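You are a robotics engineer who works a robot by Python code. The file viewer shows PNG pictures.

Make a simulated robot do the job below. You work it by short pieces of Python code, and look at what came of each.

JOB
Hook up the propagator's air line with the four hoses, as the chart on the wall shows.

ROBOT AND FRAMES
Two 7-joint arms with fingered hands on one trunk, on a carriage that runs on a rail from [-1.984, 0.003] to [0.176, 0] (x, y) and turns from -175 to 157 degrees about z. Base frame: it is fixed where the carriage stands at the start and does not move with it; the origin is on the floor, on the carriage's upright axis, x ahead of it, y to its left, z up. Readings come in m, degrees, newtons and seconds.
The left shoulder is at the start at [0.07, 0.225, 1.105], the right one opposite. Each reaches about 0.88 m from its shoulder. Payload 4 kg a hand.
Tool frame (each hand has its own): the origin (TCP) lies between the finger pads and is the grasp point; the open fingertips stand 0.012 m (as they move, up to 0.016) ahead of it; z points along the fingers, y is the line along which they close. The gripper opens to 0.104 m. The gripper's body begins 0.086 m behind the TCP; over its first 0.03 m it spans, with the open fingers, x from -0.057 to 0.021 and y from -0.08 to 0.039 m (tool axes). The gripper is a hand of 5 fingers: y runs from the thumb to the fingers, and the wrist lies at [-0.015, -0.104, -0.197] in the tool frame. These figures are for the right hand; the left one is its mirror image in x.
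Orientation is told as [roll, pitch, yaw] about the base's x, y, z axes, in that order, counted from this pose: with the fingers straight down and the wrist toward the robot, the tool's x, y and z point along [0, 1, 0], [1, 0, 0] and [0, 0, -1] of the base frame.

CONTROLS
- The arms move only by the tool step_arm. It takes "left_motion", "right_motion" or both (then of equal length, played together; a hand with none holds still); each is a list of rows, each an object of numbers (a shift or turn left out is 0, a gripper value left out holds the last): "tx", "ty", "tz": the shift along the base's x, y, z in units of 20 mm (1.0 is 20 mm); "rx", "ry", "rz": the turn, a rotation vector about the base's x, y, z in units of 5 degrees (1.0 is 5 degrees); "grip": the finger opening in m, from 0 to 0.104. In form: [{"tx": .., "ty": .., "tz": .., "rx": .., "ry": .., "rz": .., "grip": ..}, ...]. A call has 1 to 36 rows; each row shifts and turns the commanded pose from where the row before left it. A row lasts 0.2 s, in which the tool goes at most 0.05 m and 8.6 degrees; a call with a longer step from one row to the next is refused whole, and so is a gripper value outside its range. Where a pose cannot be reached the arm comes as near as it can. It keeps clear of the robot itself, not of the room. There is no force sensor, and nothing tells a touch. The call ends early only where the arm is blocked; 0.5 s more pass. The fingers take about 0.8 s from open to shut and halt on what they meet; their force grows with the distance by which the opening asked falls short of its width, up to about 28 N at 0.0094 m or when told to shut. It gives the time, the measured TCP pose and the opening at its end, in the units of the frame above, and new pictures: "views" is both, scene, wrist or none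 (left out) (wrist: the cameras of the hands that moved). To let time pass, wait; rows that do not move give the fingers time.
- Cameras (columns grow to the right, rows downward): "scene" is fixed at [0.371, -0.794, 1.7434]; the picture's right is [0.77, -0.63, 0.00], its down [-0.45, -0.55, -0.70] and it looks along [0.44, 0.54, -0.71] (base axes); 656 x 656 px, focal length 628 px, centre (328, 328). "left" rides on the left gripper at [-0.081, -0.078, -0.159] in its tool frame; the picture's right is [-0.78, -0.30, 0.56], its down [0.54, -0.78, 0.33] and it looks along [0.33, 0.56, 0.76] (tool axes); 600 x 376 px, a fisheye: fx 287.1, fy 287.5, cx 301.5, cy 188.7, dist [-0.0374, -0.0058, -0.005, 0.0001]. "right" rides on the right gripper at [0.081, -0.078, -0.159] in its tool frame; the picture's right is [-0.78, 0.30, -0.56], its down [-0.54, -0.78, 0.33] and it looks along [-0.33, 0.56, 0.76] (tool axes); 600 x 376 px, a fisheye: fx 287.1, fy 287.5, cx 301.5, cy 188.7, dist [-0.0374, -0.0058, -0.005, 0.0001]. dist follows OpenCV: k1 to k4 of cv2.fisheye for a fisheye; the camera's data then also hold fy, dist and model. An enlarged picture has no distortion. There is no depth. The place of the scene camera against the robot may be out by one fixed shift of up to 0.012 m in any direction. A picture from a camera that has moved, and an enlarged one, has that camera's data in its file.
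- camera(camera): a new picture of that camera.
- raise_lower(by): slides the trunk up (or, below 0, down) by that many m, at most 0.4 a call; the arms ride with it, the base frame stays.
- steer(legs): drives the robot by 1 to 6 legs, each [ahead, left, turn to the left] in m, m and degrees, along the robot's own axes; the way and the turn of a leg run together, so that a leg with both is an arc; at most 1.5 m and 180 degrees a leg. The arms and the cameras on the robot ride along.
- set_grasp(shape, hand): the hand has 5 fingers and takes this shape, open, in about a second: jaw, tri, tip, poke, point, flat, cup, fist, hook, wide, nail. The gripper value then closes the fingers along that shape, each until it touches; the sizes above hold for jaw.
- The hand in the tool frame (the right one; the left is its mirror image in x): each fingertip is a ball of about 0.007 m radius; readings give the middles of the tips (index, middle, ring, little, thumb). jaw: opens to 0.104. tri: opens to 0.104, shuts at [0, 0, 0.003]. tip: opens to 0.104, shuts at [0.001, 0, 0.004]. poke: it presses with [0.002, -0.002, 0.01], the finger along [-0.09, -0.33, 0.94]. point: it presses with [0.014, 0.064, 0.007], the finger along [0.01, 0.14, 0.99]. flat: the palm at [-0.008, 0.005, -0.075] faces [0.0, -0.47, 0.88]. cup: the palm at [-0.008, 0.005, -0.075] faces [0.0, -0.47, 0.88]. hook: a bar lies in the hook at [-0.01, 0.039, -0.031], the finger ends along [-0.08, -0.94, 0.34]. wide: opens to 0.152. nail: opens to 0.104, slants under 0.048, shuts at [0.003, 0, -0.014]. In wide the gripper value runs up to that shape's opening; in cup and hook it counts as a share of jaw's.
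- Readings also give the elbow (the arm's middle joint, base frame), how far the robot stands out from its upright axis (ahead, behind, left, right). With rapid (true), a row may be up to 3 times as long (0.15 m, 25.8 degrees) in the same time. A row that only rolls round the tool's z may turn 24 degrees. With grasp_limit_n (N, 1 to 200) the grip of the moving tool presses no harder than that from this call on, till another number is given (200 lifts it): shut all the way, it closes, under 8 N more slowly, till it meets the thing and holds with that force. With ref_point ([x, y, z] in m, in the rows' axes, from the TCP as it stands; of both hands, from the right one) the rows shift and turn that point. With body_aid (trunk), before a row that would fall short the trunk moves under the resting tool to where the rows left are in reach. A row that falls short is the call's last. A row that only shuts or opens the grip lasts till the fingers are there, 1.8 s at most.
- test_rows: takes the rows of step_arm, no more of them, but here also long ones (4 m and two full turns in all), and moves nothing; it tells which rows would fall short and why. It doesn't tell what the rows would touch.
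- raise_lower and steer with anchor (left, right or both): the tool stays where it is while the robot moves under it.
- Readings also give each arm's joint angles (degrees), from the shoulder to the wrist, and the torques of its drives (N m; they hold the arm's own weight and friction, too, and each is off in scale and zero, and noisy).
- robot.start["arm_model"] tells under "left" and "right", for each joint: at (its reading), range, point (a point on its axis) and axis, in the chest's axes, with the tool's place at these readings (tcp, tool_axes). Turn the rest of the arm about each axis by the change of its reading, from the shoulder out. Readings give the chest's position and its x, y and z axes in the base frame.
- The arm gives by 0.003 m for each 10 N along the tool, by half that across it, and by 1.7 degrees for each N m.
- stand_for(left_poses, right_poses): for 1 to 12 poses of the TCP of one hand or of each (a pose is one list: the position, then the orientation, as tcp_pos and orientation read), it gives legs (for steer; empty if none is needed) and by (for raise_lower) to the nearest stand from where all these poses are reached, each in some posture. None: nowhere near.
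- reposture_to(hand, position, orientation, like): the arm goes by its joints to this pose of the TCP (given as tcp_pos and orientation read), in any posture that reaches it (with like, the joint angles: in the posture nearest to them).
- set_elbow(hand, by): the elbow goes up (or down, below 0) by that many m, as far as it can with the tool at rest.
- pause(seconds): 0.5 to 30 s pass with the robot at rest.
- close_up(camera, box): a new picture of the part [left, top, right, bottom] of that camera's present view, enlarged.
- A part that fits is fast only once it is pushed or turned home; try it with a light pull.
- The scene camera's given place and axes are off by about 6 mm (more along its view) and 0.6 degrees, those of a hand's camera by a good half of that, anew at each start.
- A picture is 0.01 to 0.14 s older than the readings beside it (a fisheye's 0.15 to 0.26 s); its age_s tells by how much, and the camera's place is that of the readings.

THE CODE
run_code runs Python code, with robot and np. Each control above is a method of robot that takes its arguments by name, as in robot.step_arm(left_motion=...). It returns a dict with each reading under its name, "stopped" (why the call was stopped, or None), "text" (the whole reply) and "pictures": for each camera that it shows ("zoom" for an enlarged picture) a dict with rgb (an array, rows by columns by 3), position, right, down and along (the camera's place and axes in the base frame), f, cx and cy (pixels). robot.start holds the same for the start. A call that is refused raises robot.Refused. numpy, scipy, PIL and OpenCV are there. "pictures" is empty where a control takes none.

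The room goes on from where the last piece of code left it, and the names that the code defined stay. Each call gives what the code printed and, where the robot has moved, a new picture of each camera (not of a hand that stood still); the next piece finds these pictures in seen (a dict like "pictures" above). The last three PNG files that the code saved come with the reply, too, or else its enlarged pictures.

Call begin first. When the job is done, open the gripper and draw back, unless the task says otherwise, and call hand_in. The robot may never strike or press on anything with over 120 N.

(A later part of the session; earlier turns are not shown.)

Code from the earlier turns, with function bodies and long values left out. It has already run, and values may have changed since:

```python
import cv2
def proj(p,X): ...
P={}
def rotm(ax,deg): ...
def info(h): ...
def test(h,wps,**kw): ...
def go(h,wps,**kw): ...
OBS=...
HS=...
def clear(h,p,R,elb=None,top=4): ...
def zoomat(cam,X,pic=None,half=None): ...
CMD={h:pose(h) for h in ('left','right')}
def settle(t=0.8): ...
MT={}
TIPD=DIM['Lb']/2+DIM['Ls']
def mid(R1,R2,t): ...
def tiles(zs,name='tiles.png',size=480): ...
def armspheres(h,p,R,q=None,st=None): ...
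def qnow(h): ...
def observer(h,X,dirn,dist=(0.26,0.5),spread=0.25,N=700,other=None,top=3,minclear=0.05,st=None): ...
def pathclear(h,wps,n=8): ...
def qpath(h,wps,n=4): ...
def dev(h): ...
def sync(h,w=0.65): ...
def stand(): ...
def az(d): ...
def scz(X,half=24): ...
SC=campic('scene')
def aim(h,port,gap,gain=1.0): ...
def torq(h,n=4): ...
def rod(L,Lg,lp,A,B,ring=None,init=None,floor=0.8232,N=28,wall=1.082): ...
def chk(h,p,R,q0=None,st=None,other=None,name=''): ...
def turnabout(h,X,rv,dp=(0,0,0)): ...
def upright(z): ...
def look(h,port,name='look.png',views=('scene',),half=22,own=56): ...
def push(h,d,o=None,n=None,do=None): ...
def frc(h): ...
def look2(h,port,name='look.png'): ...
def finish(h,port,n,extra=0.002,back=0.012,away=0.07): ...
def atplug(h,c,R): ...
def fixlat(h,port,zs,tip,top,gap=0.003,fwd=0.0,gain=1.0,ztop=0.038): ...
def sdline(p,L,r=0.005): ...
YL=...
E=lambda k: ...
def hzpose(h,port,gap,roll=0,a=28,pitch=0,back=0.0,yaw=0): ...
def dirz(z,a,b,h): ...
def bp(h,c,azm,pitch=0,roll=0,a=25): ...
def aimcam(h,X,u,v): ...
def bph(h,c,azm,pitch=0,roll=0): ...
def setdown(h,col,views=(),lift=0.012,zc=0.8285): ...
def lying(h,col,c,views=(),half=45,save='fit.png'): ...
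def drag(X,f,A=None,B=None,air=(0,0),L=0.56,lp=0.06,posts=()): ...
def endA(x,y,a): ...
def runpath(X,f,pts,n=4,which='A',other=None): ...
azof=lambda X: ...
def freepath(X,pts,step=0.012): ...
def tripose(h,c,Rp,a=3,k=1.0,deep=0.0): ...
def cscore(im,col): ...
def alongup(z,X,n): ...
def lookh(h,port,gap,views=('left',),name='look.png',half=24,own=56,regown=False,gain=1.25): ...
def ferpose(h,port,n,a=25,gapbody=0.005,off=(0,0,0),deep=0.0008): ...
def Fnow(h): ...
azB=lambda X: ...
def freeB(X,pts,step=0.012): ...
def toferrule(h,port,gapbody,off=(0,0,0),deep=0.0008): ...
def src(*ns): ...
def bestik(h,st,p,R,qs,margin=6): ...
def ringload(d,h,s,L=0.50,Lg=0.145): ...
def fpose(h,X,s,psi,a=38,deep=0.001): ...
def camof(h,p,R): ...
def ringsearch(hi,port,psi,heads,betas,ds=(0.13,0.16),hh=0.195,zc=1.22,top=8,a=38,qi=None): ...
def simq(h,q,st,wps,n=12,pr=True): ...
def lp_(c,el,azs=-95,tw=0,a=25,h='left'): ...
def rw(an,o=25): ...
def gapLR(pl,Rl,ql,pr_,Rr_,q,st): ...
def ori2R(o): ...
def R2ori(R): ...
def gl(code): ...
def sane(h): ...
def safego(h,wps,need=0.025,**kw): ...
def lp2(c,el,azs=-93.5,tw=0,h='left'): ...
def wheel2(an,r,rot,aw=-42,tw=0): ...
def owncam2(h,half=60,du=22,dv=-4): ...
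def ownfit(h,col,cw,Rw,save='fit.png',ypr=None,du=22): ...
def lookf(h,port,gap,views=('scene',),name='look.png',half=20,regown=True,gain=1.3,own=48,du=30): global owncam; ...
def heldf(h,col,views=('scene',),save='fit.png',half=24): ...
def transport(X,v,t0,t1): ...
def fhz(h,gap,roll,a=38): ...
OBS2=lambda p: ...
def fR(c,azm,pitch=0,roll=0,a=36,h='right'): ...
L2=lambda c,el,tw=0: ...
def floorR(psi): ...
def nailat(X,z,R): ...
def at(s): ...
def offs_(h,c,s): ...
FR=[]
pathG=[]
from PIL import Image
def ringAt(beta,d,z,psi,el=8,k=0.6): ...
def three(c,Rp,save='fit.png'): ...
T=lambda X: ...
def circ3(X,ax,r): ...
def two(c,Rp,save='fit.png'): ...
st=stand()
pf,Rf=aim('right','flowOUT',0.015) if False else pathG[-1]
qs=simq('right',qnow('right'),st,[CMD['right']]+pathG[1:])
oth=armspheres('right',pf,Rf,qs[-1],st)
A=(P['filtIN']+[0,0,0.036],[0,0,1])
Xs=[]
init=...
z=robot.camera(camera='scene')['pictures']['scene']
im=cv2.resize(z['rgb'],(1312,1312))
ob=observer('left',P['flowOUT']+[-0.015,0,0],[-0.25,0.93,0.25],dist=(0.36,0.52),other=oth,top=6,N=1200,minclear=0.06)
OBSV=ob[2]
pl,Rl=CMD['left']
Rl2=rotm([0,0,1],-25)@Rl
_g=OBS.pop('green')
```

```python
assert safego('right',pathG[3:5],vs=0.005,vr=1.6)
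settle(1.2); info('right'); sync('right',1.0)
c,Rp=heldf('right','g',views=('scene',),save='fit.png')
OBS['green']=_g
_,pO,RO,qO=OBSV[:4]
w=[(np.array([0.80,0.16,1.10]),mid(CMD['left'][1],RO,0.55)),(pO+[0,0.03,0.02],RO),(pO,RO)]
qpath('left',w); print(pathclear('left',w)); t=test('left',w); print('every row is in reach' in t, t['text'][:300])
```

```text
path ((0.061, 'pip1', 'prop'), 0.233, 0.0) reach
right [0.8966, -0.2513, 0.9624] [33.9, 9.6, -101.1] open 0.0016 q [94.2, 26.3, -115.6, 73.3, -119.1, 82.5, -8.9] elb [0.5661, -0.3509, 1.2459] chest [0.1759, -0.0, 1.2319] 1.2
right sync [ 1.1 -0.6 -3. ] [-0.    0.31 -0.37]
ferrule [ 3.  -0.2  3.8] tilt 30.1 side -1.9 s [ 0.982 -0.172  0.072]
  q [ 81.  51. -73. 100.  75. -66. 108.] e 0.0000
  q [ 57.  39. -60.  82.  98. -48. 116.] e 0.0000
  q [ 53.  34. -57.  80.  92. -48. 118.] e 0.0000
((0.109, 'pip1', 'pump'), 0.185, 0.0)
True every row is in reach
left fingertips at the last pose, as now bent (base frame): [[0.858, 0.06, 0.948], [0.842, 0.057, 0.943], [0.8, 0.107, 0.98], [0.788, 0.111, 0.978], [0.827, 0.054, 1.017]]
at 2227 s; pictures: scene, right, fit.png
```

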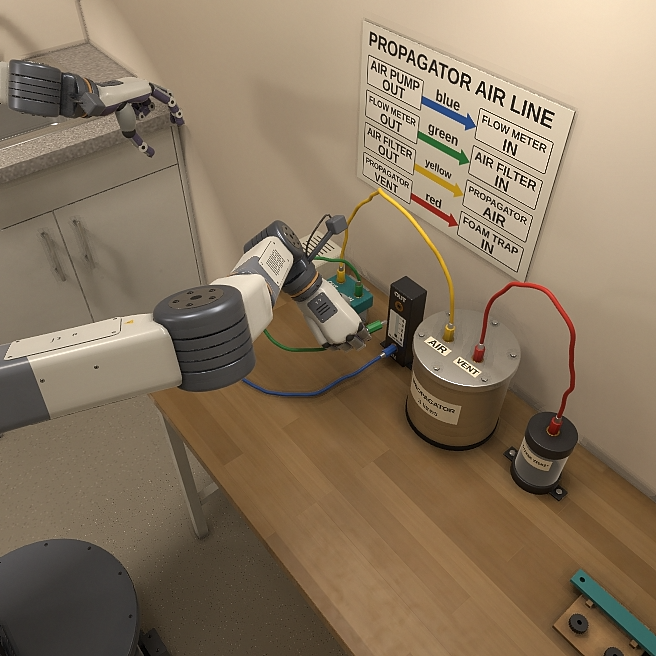

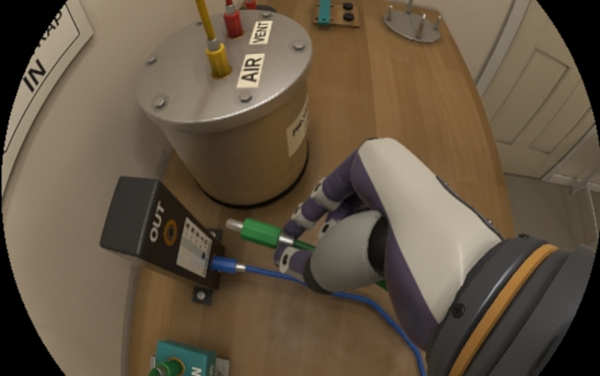

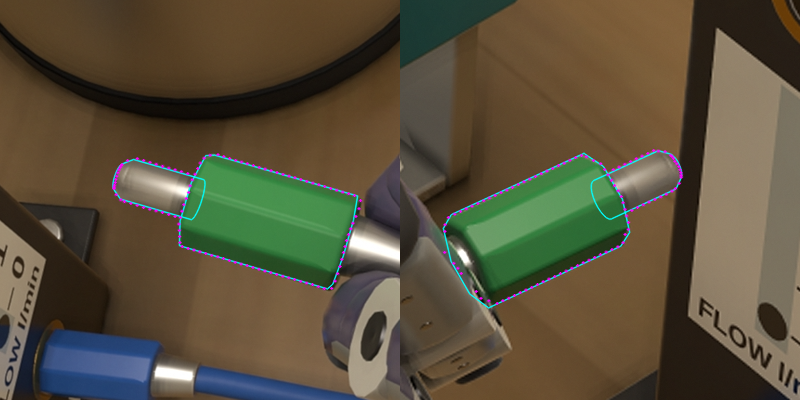

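```python
assert safego('left',w,vs=0.02)
settle(1); info('left'); sync('left',1.0)
OBS.pop('green')
pa,Ra=aim('right','flowOUT',0.015); chk('right',pa,Ra); chk('right',pa+[0.03,0,0],Ra)
assert safego('right',[(pa,Ra)],vs=0.003,vr=1.2,need=0.015)
settle(1.2); info('right'); sync('right',1.0)
c,Rp=heldf('right','g',views=('scene','left'),save='fit.png')
print('tip',c+Rp[:,0]*TIPD-P['flowOUT'])
zs=lookf('right','flowOUT',0.015,views=('left','scene'),own=56,du=40,half=16)
```

```text
path ((0.109, 'pip1', 'pump'), 0.185, 0.0) reach
left [0.8376, 0.0594, 0.9807] [-88.9, 73.5, 14.5] open 0.0586 q [60.4, 37.3, -68.9, 80.5, 99.7, -41.6, 117.7] elb [0.4862, 0.4225, 1.0955] chest [0.1759, -0.0013, 1.2277] 1.2
left sync [ 0.5 -1.2  0.4] [ 0.36  0.09 -0.15]
 [ 0.923 -0.246  0.967] q [  92.   26. -110.   67. -120.   79.  -26.] e 0.0000 other 0.199 [(0.03, 'cam', 'yellow'), (0.04, 'pip1', 'prop')]
 [ 0.953 -0.246  0.967] q [  90.   21. -108.   55. -119.   76.  -32.] e 0.0000 other 0.198 [(0.001, 'cam', 'yellow'), (0.026, 'pip1', 'prop')]
path ((0.03, 'cam', 'yellow'), 0.186, 0.0) reach
right [0.9233, -0.2462, 0.9661] [29.9, 9.0, -91.7] open 0.0016 q [95.6, 24.8, -116.6, 67.0, -115.4, 75.6, -24.3] elb [0.5709, -0.3433, 1.2494] chest [0.1759, -0.0013, 1.2277] 1.2
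right sync [0.2 0.4 0.2] [-0.08 -0.07  0.26]
ferrule [ 2.7 -0.2  3.7] tilt 28.3 side -2.1 s [0.999 0.004 0.032]
tip [-0.0151  0.0006  0.0015]
 reg [0.07 0.43 0.18]
 reg [ 0.33 -0.55  0.1 ]
 reg [0.15 0.15 0.18]
at 2238 s; pictures: scene, right, left, fit.png, look.png
```

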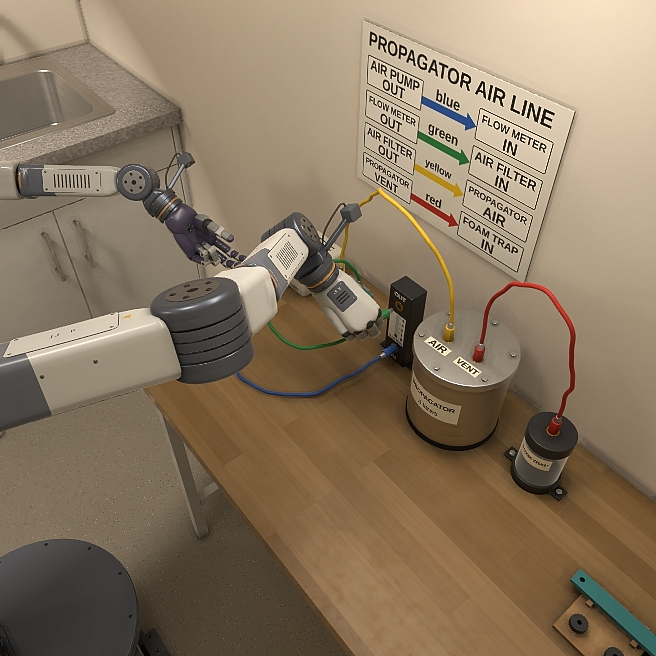

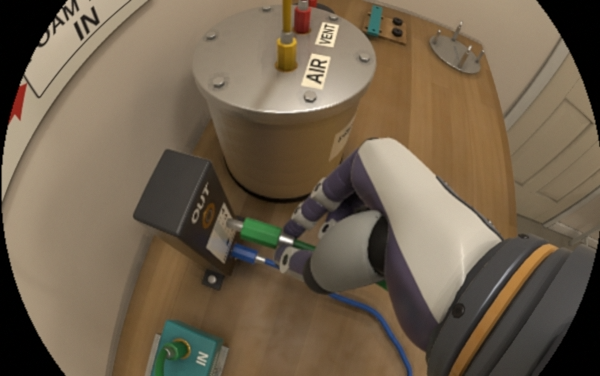

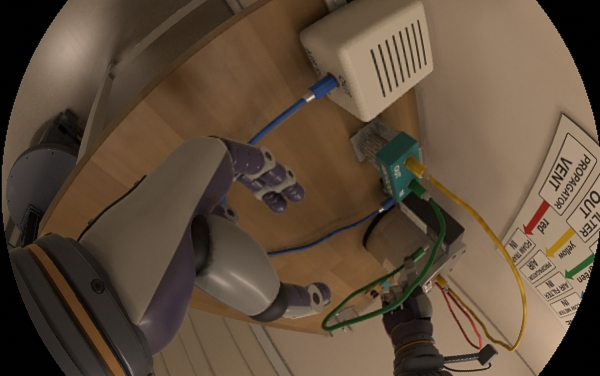

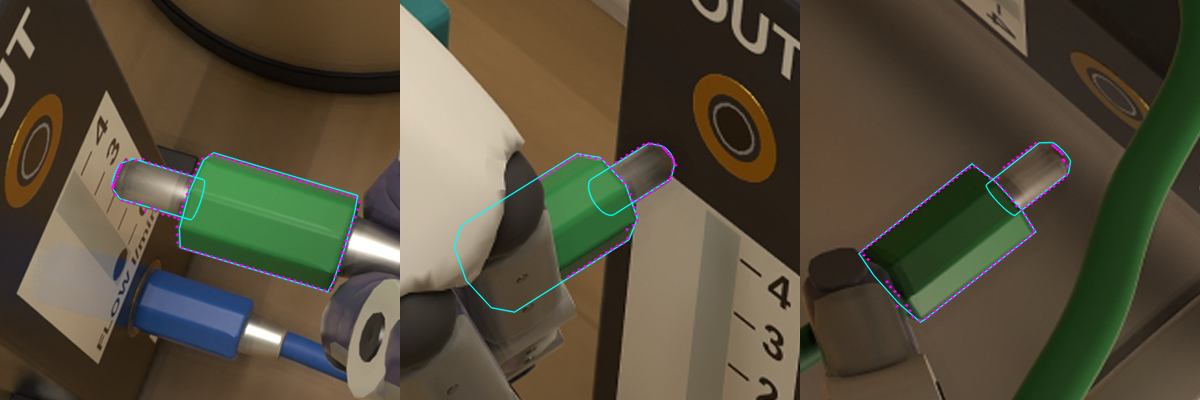

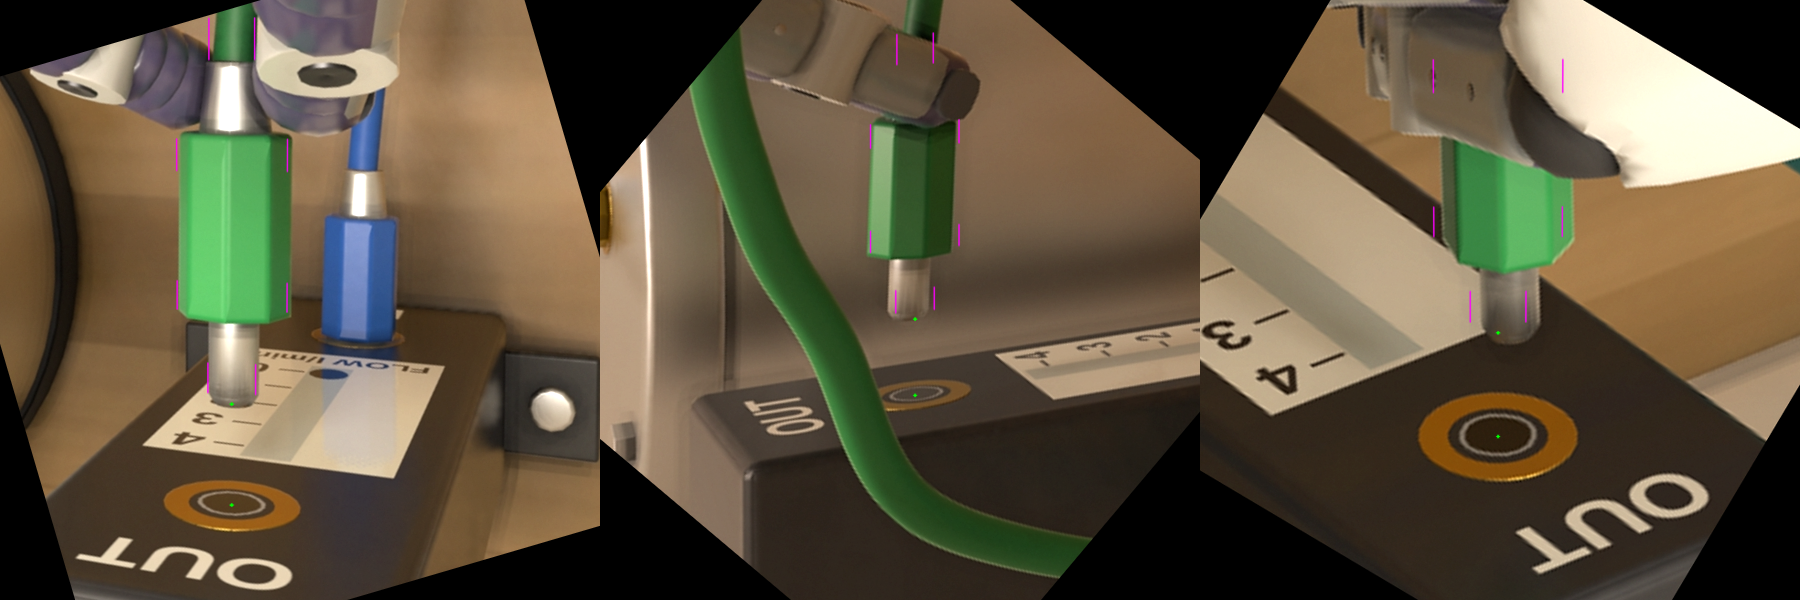

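```python
print(np.round(YL,3)); print(HS['cam'])
p,R=CMD['right']
for roll in (-15,-8,0,8,15):
    p2,R2=turnabout('right',P['flowOUT'],[roll,0,0],[0.033,0,0]); cam=p2+R2@MT['right'][0]
    print(roll,np.round(cam,3),clear('right',p2,R2))
z=zoomat('left',p+R@MT['right'][0],half=60); z2=scz(p+R@MT['right'][0],60); tiles([upright(z),z2],size=700)
```

```text
[[ 0.992 -0.078  0.912]
 [ 0.991 -0.081  0.974]
 [ 0.997 -0.11   1.089]
 [ 0.997 -0.14   1.128]
 [ 0.991 -0.17   1.162]
 [ 0.975 -0.23   1.19 ]
 [ 0.962 -0.29   1.188]
 [ 0.965 -0.345  1.14 ]
 [ 0.969 -0.375  1.07 ]
 [ 0.969 -0.377  1.   ]]
([0.086, -0.086, -0.17], 0.032)
-15 [ 0.947 -0.148  1.139] [(0.01, 'cam', 'yellow'), (0.029, 'pip1', 'flow'), (0.032, 'thb2', 'flow'), (0.035, 'pip1', 'prop')]
-8 [ 0.947 -0.17   1.15 ] [(0.006, 'cam', 'yellow'), (0.03, 'pip1', 'flow'), (0.03, 'pip1', 'prop'), (0.031, 'thb2', 'flow')]
0 [ 0.947 -0.196  1.159] [(-0.001, 'cam', 'yellow'), (0.026, 'pip1', 'prop'), (0.03, 'thb2', 'flow'), (0.032, 'pip1', 'flow')]
8 [ 0.947 -0.224  1.164] [(-0.006, 'cam', 'yellow'), (0.022, 'pip1', 'prop'), (0.03, 'thb2', 'flow'), (0.034, 'pip1', 'flow')]
15 [ 0.947 -0.248  1.165] [(-0.011, 'cam', 'yellow'), (0.019, 'pip1', 'prop'), (0.028, 'kn1', 'prop'), (0.03, 'thb2', 'flow')]
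at 2238 s; pictures: tiles.png
```

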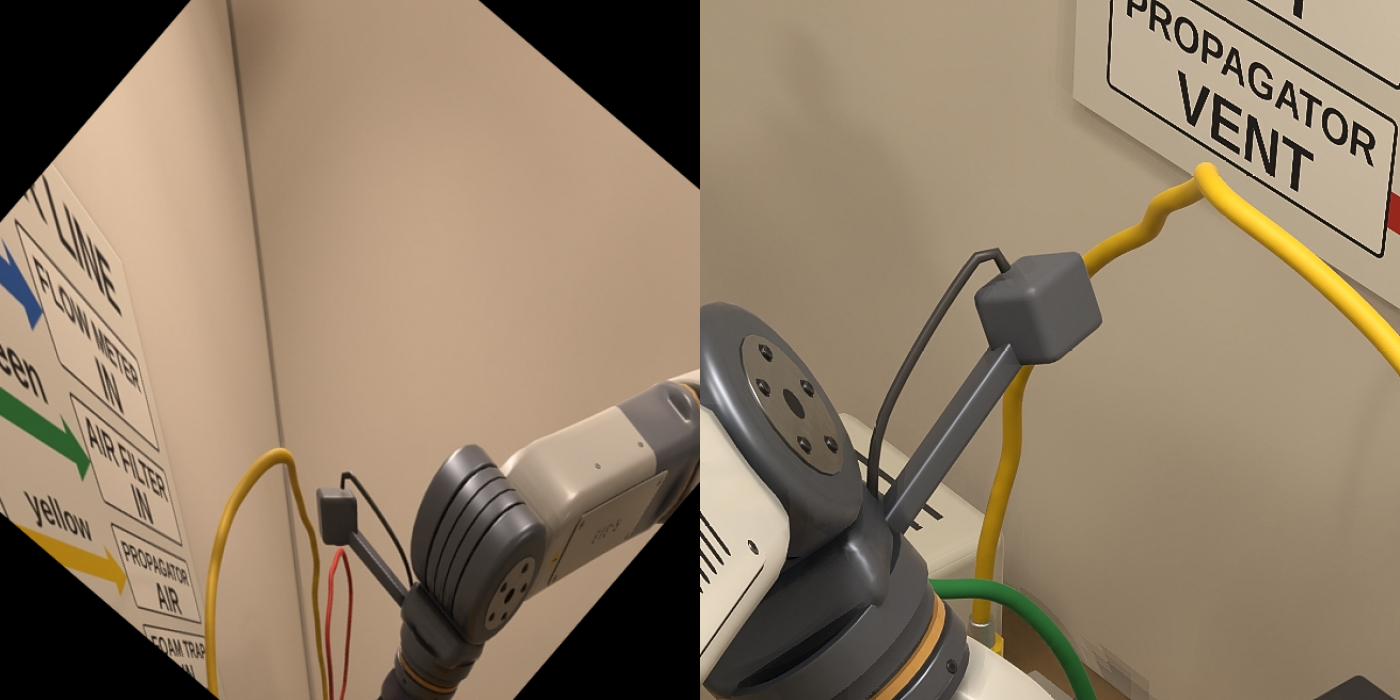

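```python
pa,Ra=fixlat('right','flowOUT',zs[:2],(0.5,-7.5),(3.5,-1.5),gap=0.015,fwd=0.011)
sane('right'); assert go('right',[(pa,Ra)],vs=0.002,vr=0.6)
settle(1.2); dev('right')
zs=lookf('right','flowOUT',0.004,views=('left','scene'),own=48,du=34,half=12)
```

```text
px/mm [7.  5.7] tip [0.  0.5 1.5] top [0.  0.6 0.4] lean 1.6
right dev [-1.  -0.5  0.3] [-0.03 -0.11 -0.2 ]
 reg [0.69 0.93 0.16]
 reg [ 0.42 -0.55  0.11]
 reg [0.15 0.15 0.16]
at 2241 s; pictures: scene, right, look.png
```

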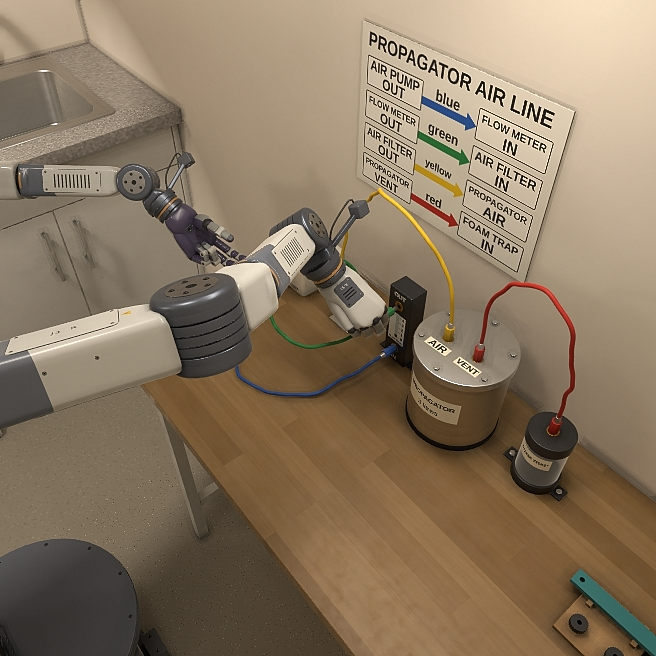

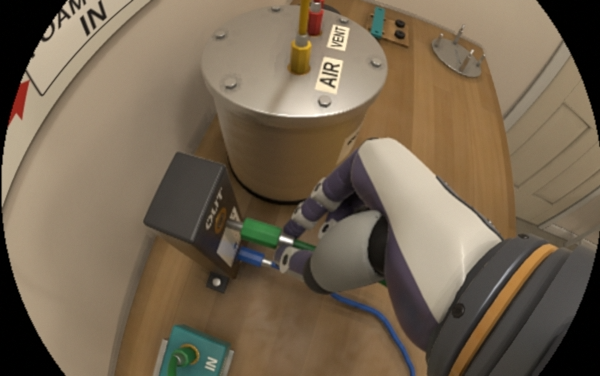

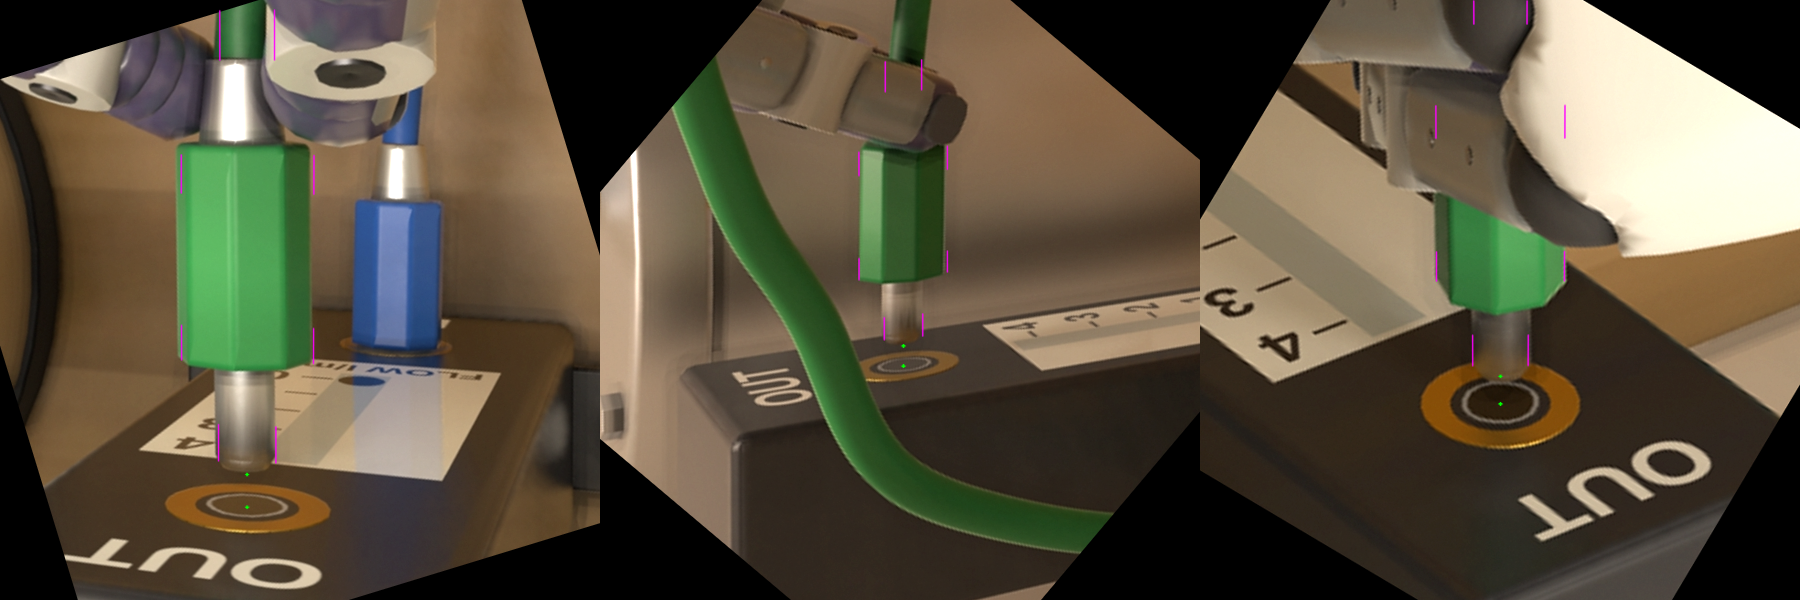

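```python
T0=torq('right',2)
push('right',[0.009,0.0003,0]); settle(1.0); dev('right'); Fnow('right')
zs=lookf('right','flowOUT',-0.004,views=('left','scene'),own=48,du=28,half=12,regown=False)
```

```text
right dev [-1.6 -1.5  0.3] [-0.08 -0.09 -0.24]
F [ 1.6 -0.5  0.7]
 reg [ 0.43 -0.46  0.1 ]
 reg [0.15 0.21 0.16]
at 2245 s; pictures: scene, right, look.png
```

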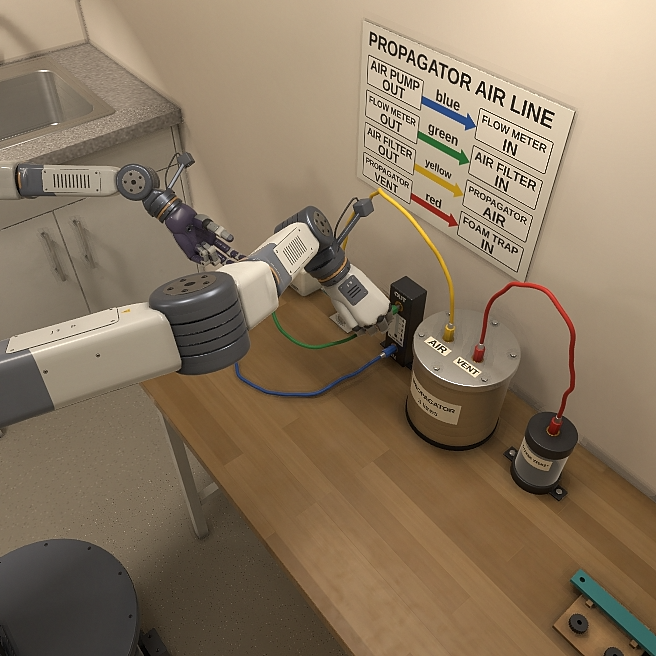

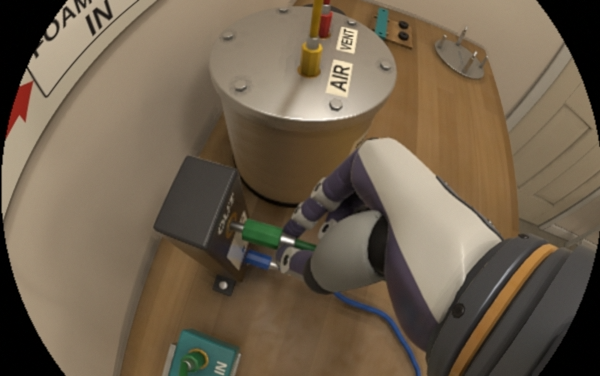

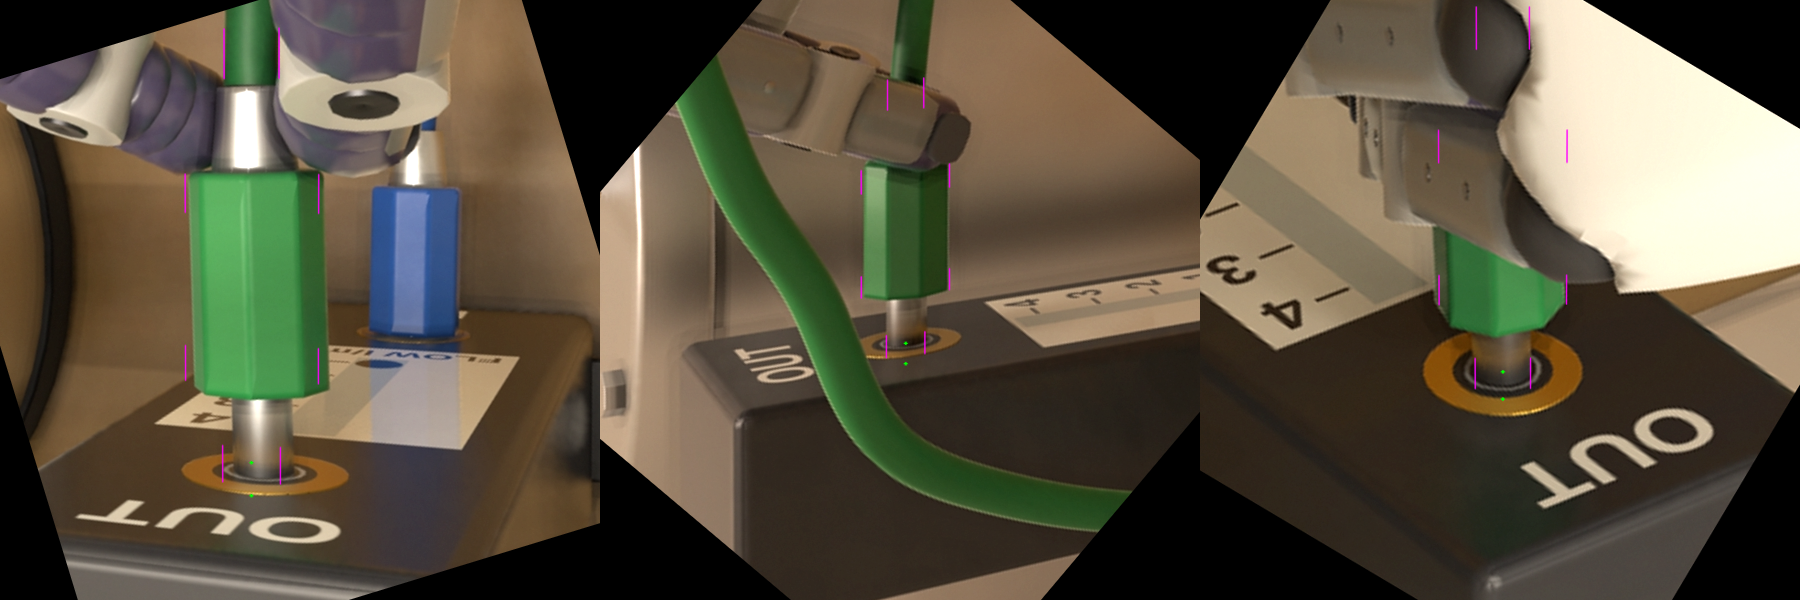

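```python
push('right',[0.007,0.0013,0]); settle(1.0); dev('right'); Fnow('right')
zs=lookf('right','flowOUT',-0.010,views=('left','scene'),own=48,du=24,half=12,regown=False)
```

```text
right dev [-1.7 -0.3 -0.3] [-0.08  0.08 -0.23]
F [4.4 0.2 0.7]
 reg [ 2.31 -0.44  0.1 ]
 reg [0.15 0.21 0.14]
at 2247 s; pictures: scene, right, look.png
```

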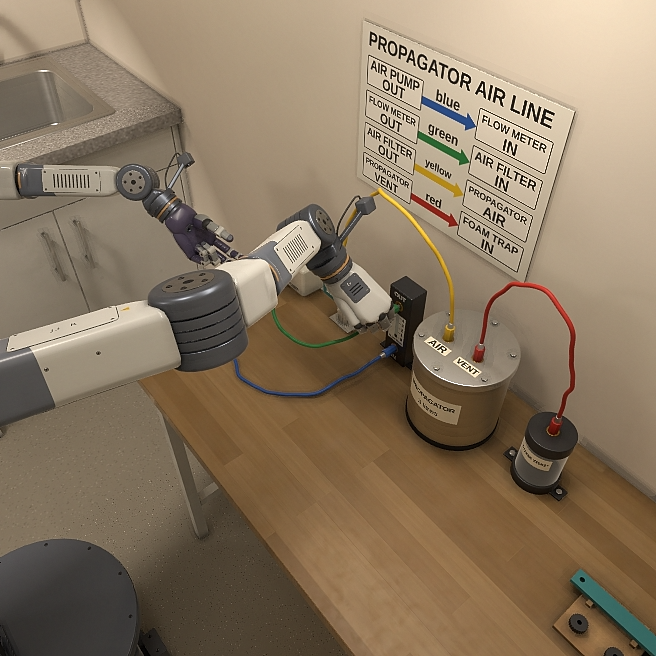

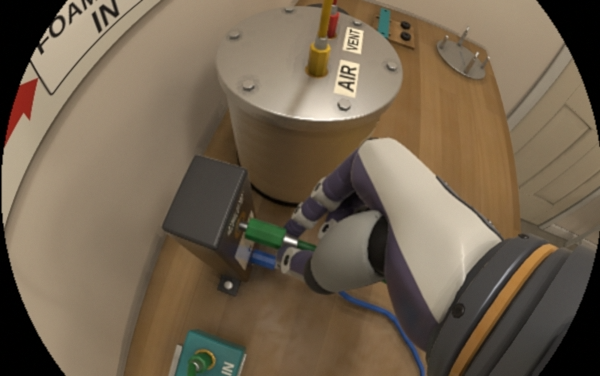

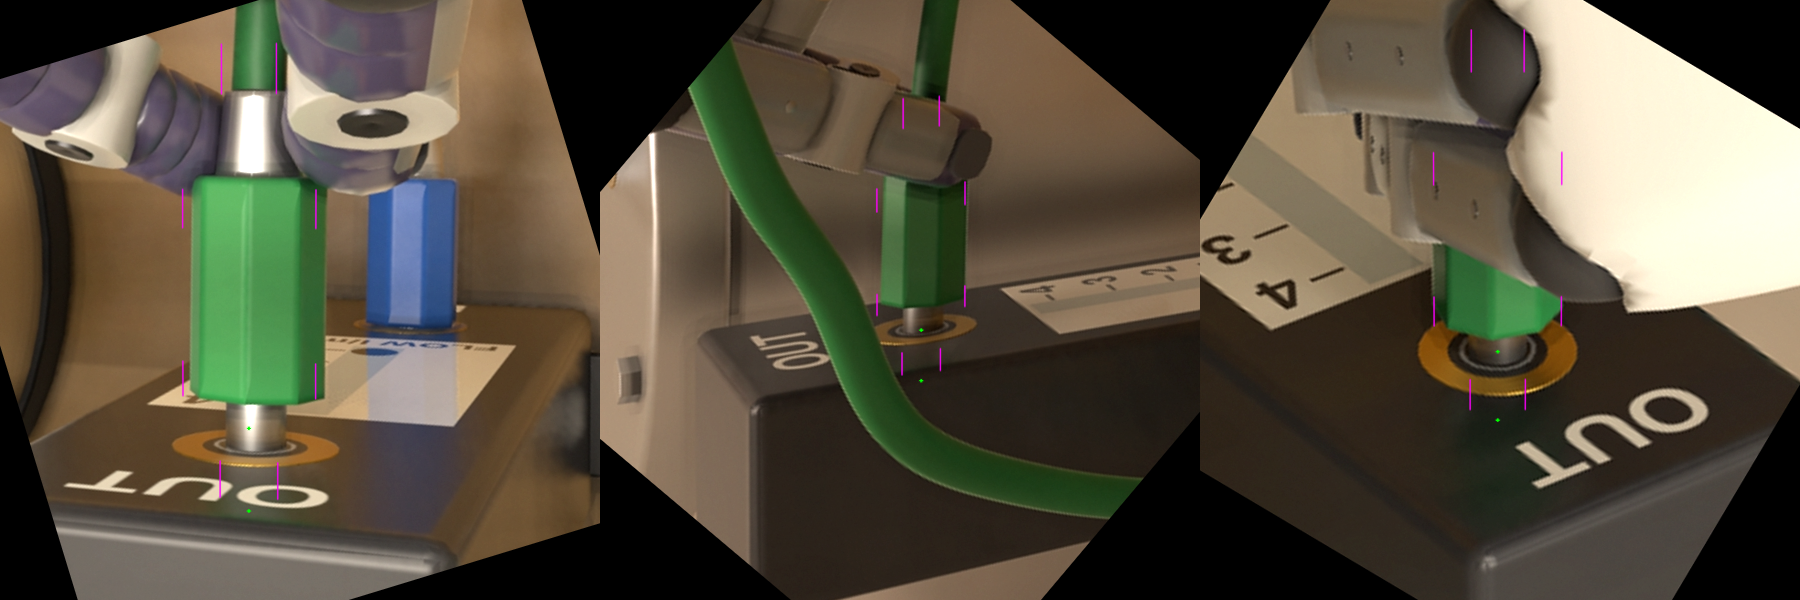

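```python
push('right',[0.007,0.0,0.0003]); settle(1.0); dev('right'); Fnow('right')
zs=lookf('right','flowOUT',-0.0135,views=('left','scene'),own=48,du=20,half=12,regown=False)
```

```text
right dev [-3.1 -1.3 -0.3] [0.2  0.16 0.23]
F [ 6.1 -0.1  0.6]
 reg [ 2.31 -0.34  0.1 ]
 reg [0.21 0.21 0.1 ]
at 2250 s; pictures: scene, right, look.png
```

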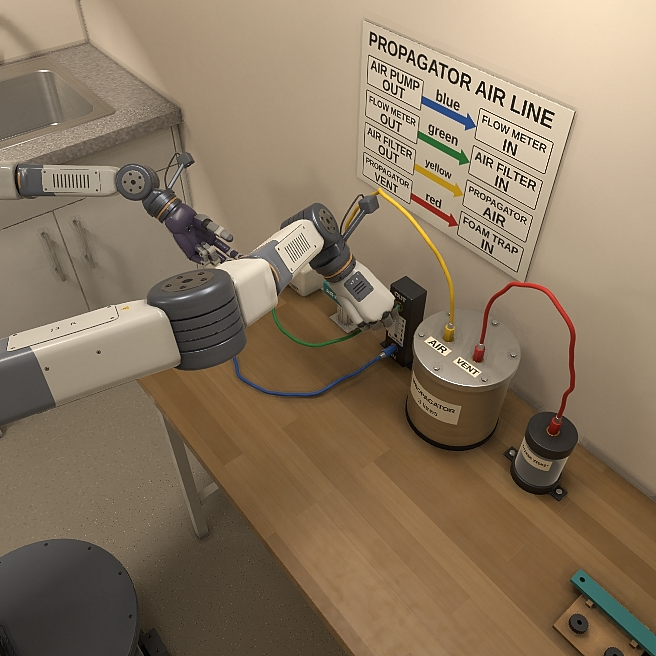

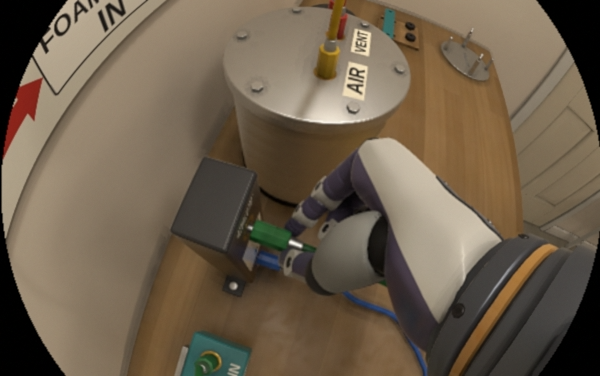

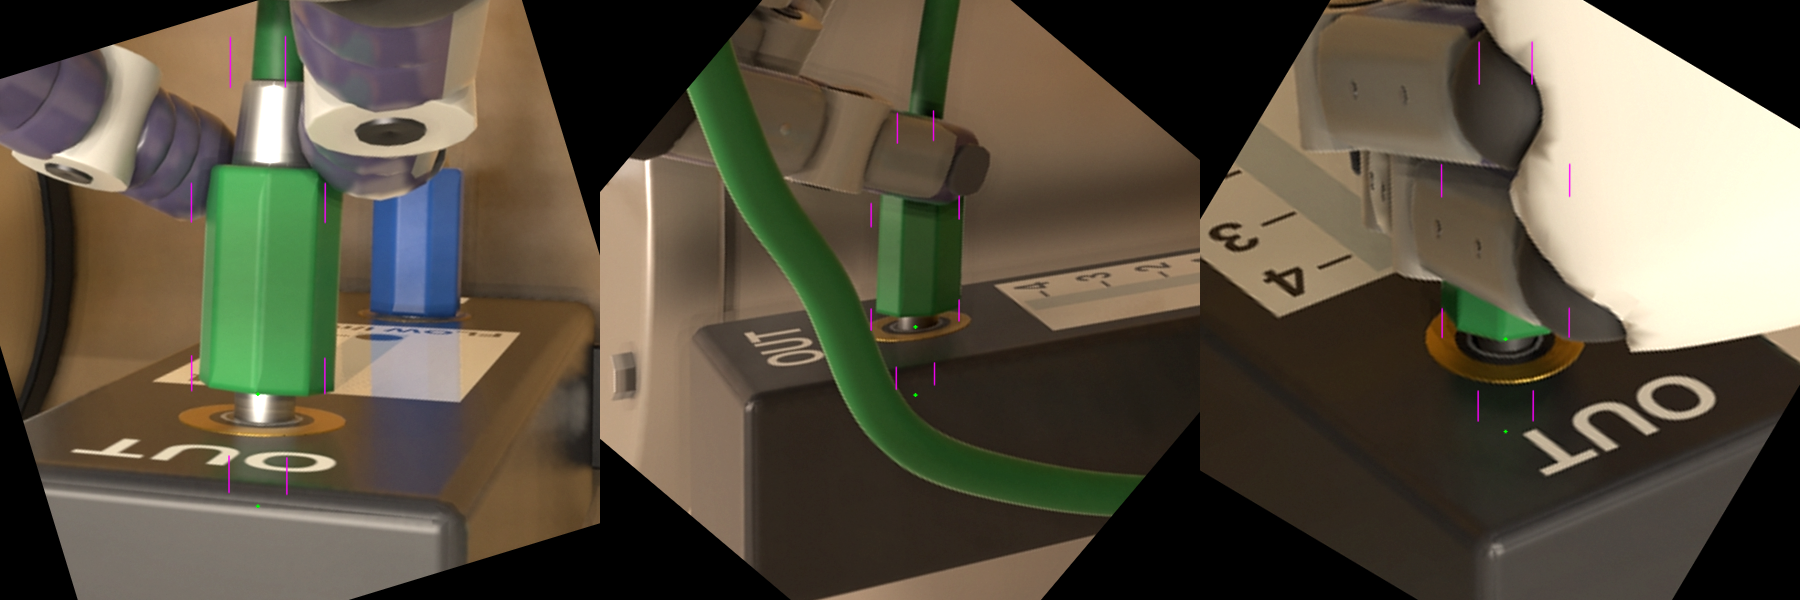

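```python
push('right',[0.005,-0.0013,0.0006]); settle(1.0); dev('right'); Fnow('right')
zs=lookf('right','flowOUT',-0.0135,views=('left','scene'),own=48,du=20,half=12,regown=False)
```

```text
right dev [-6.1 -0.4  0.5] [0.22 0.2  0.3 ]
F [ 9.1 -1.1  0.1]
 reg [ 2.4  -0.55  0.1 ]
 reg [0.32 0.21 0.08]
at 2252 s; pictures: scene, look.png
```

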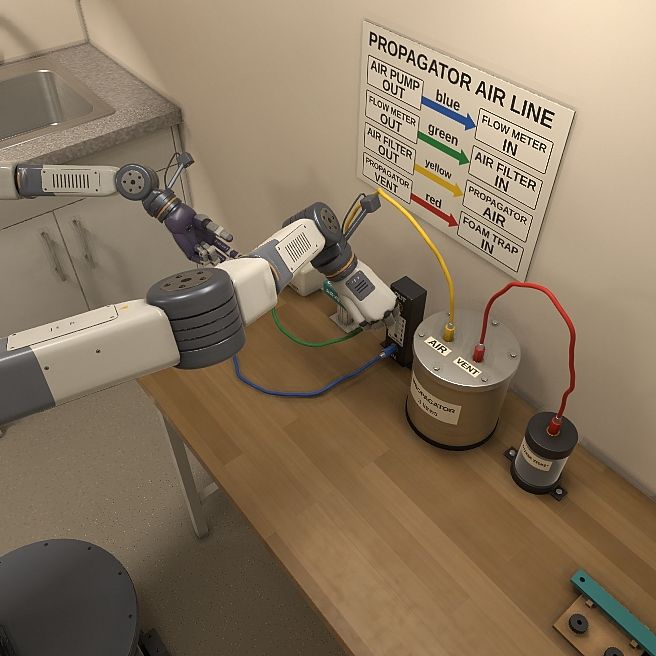

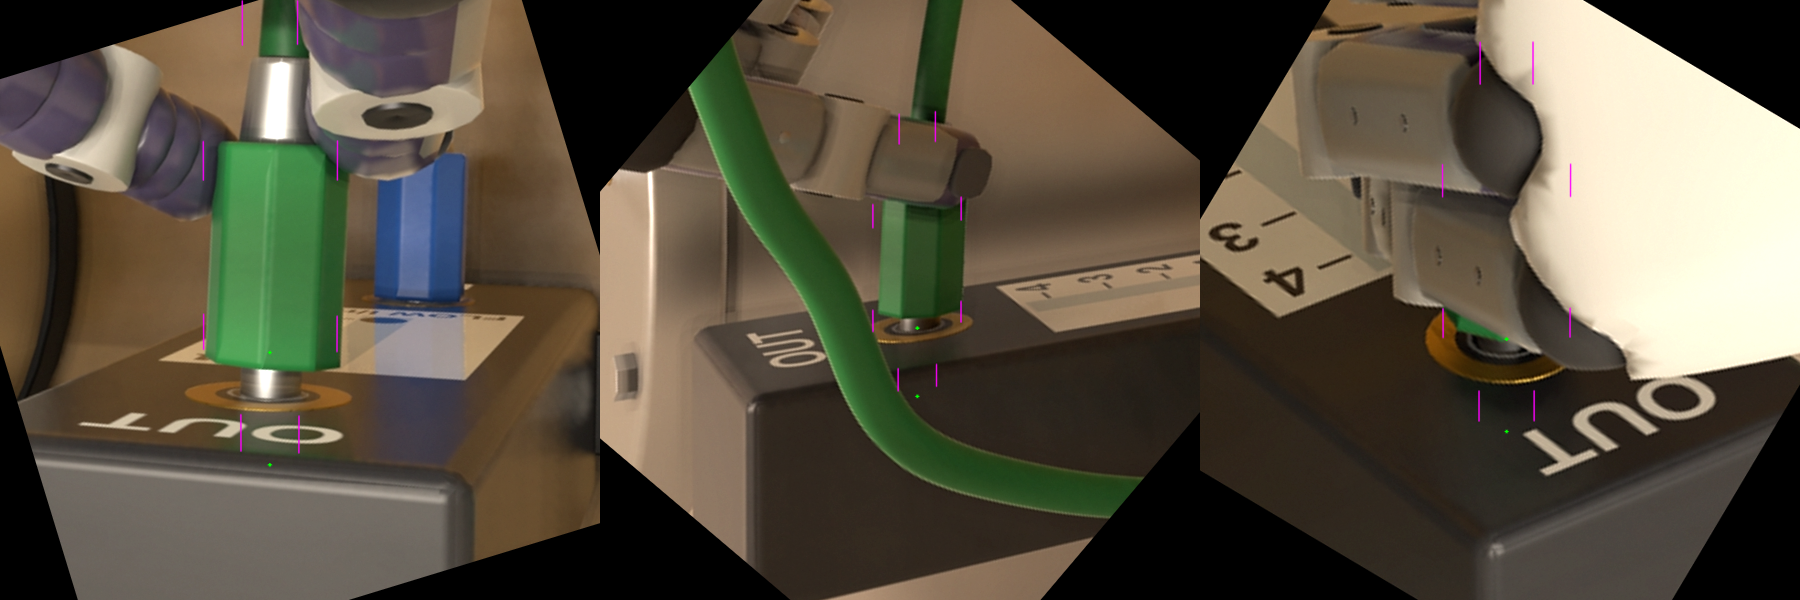

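```python
push('right',[0.005,-0.0015,0.0007]); settle(1.0); dev('right'); Fnow('right')
zs=lookf('right','flowOUT',-0.0135,views=('left','scene'),own=48,du=20,half=12,regown=False)
```

```text
right dev [-7.2  1.2 -0.2] [0.21 0.21 0.32]
F [12.  -1.8  0.2]
 reg [ 2.5  -0.45  0.1 ]
 reg [0.37 0.32 0.05]
at 2255 s; pictures: scene, right, look.png
```

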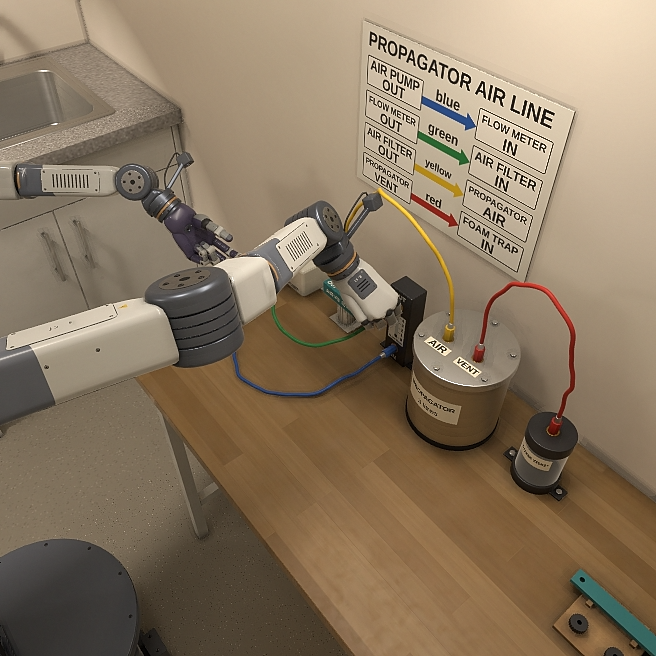

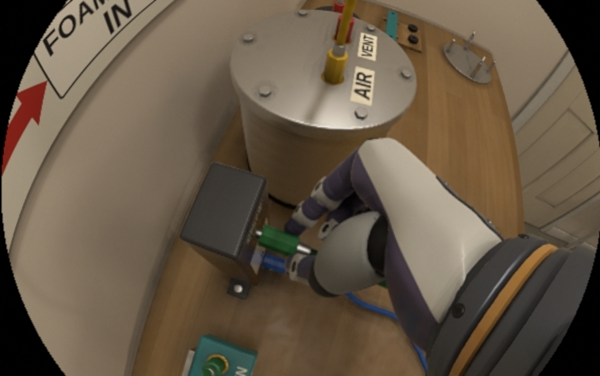

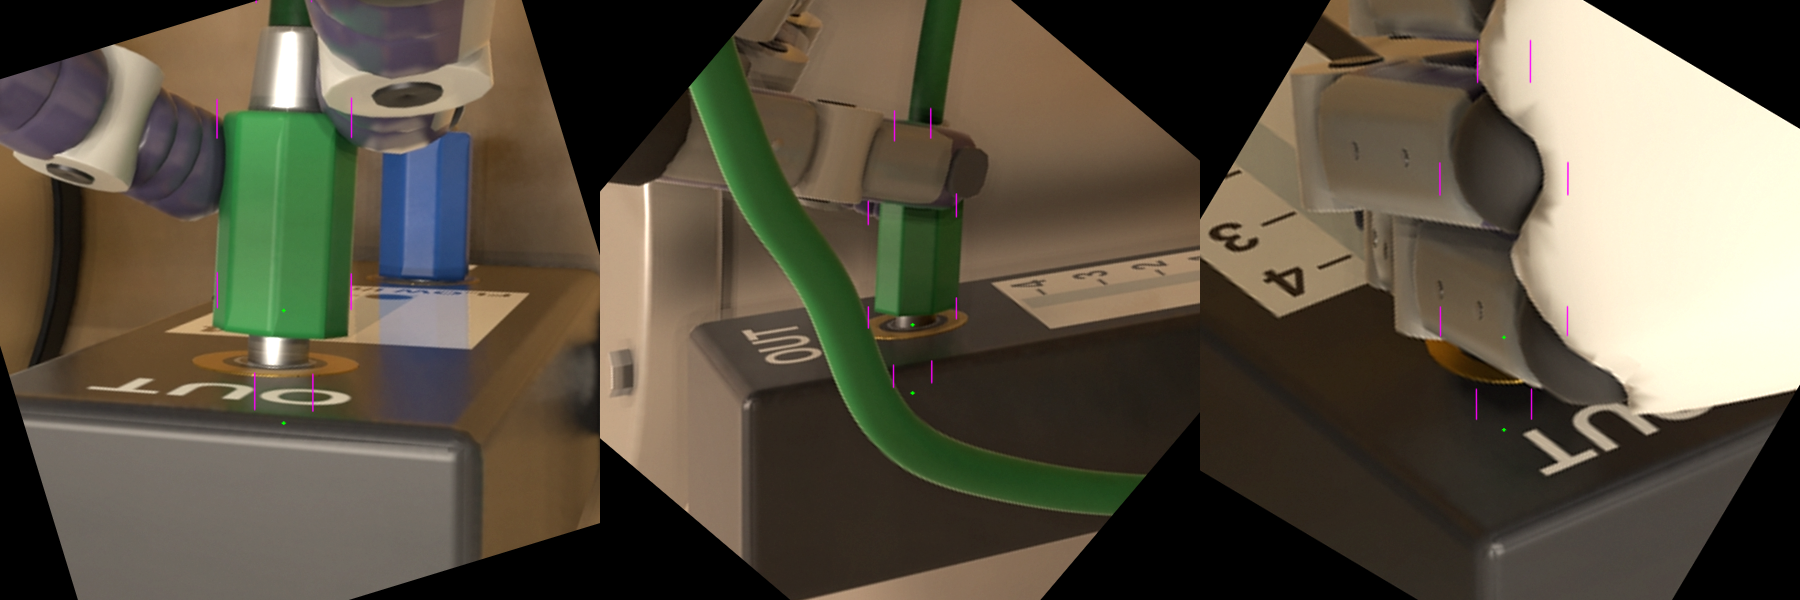

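```python
push('right',[0.002,-0.0022,0.0007],n=4); settle(1.0); dev('right'); Fnow('right')
zs=lookf('right','flowOUT',-0.0135,views=('left','scene'),own=48,du=20,half=12,regown=False)
```

```text
right dev [-4.1  1.5  1.2] [0.16 0.2  0.44]
F [ 9.2 -2.8  1.1]
 reg [ 2.49 -0.45  0.08]
 reg [-1.48 -0.81  0.01]
at 2257 s; pictures: scene, right, look.png
```

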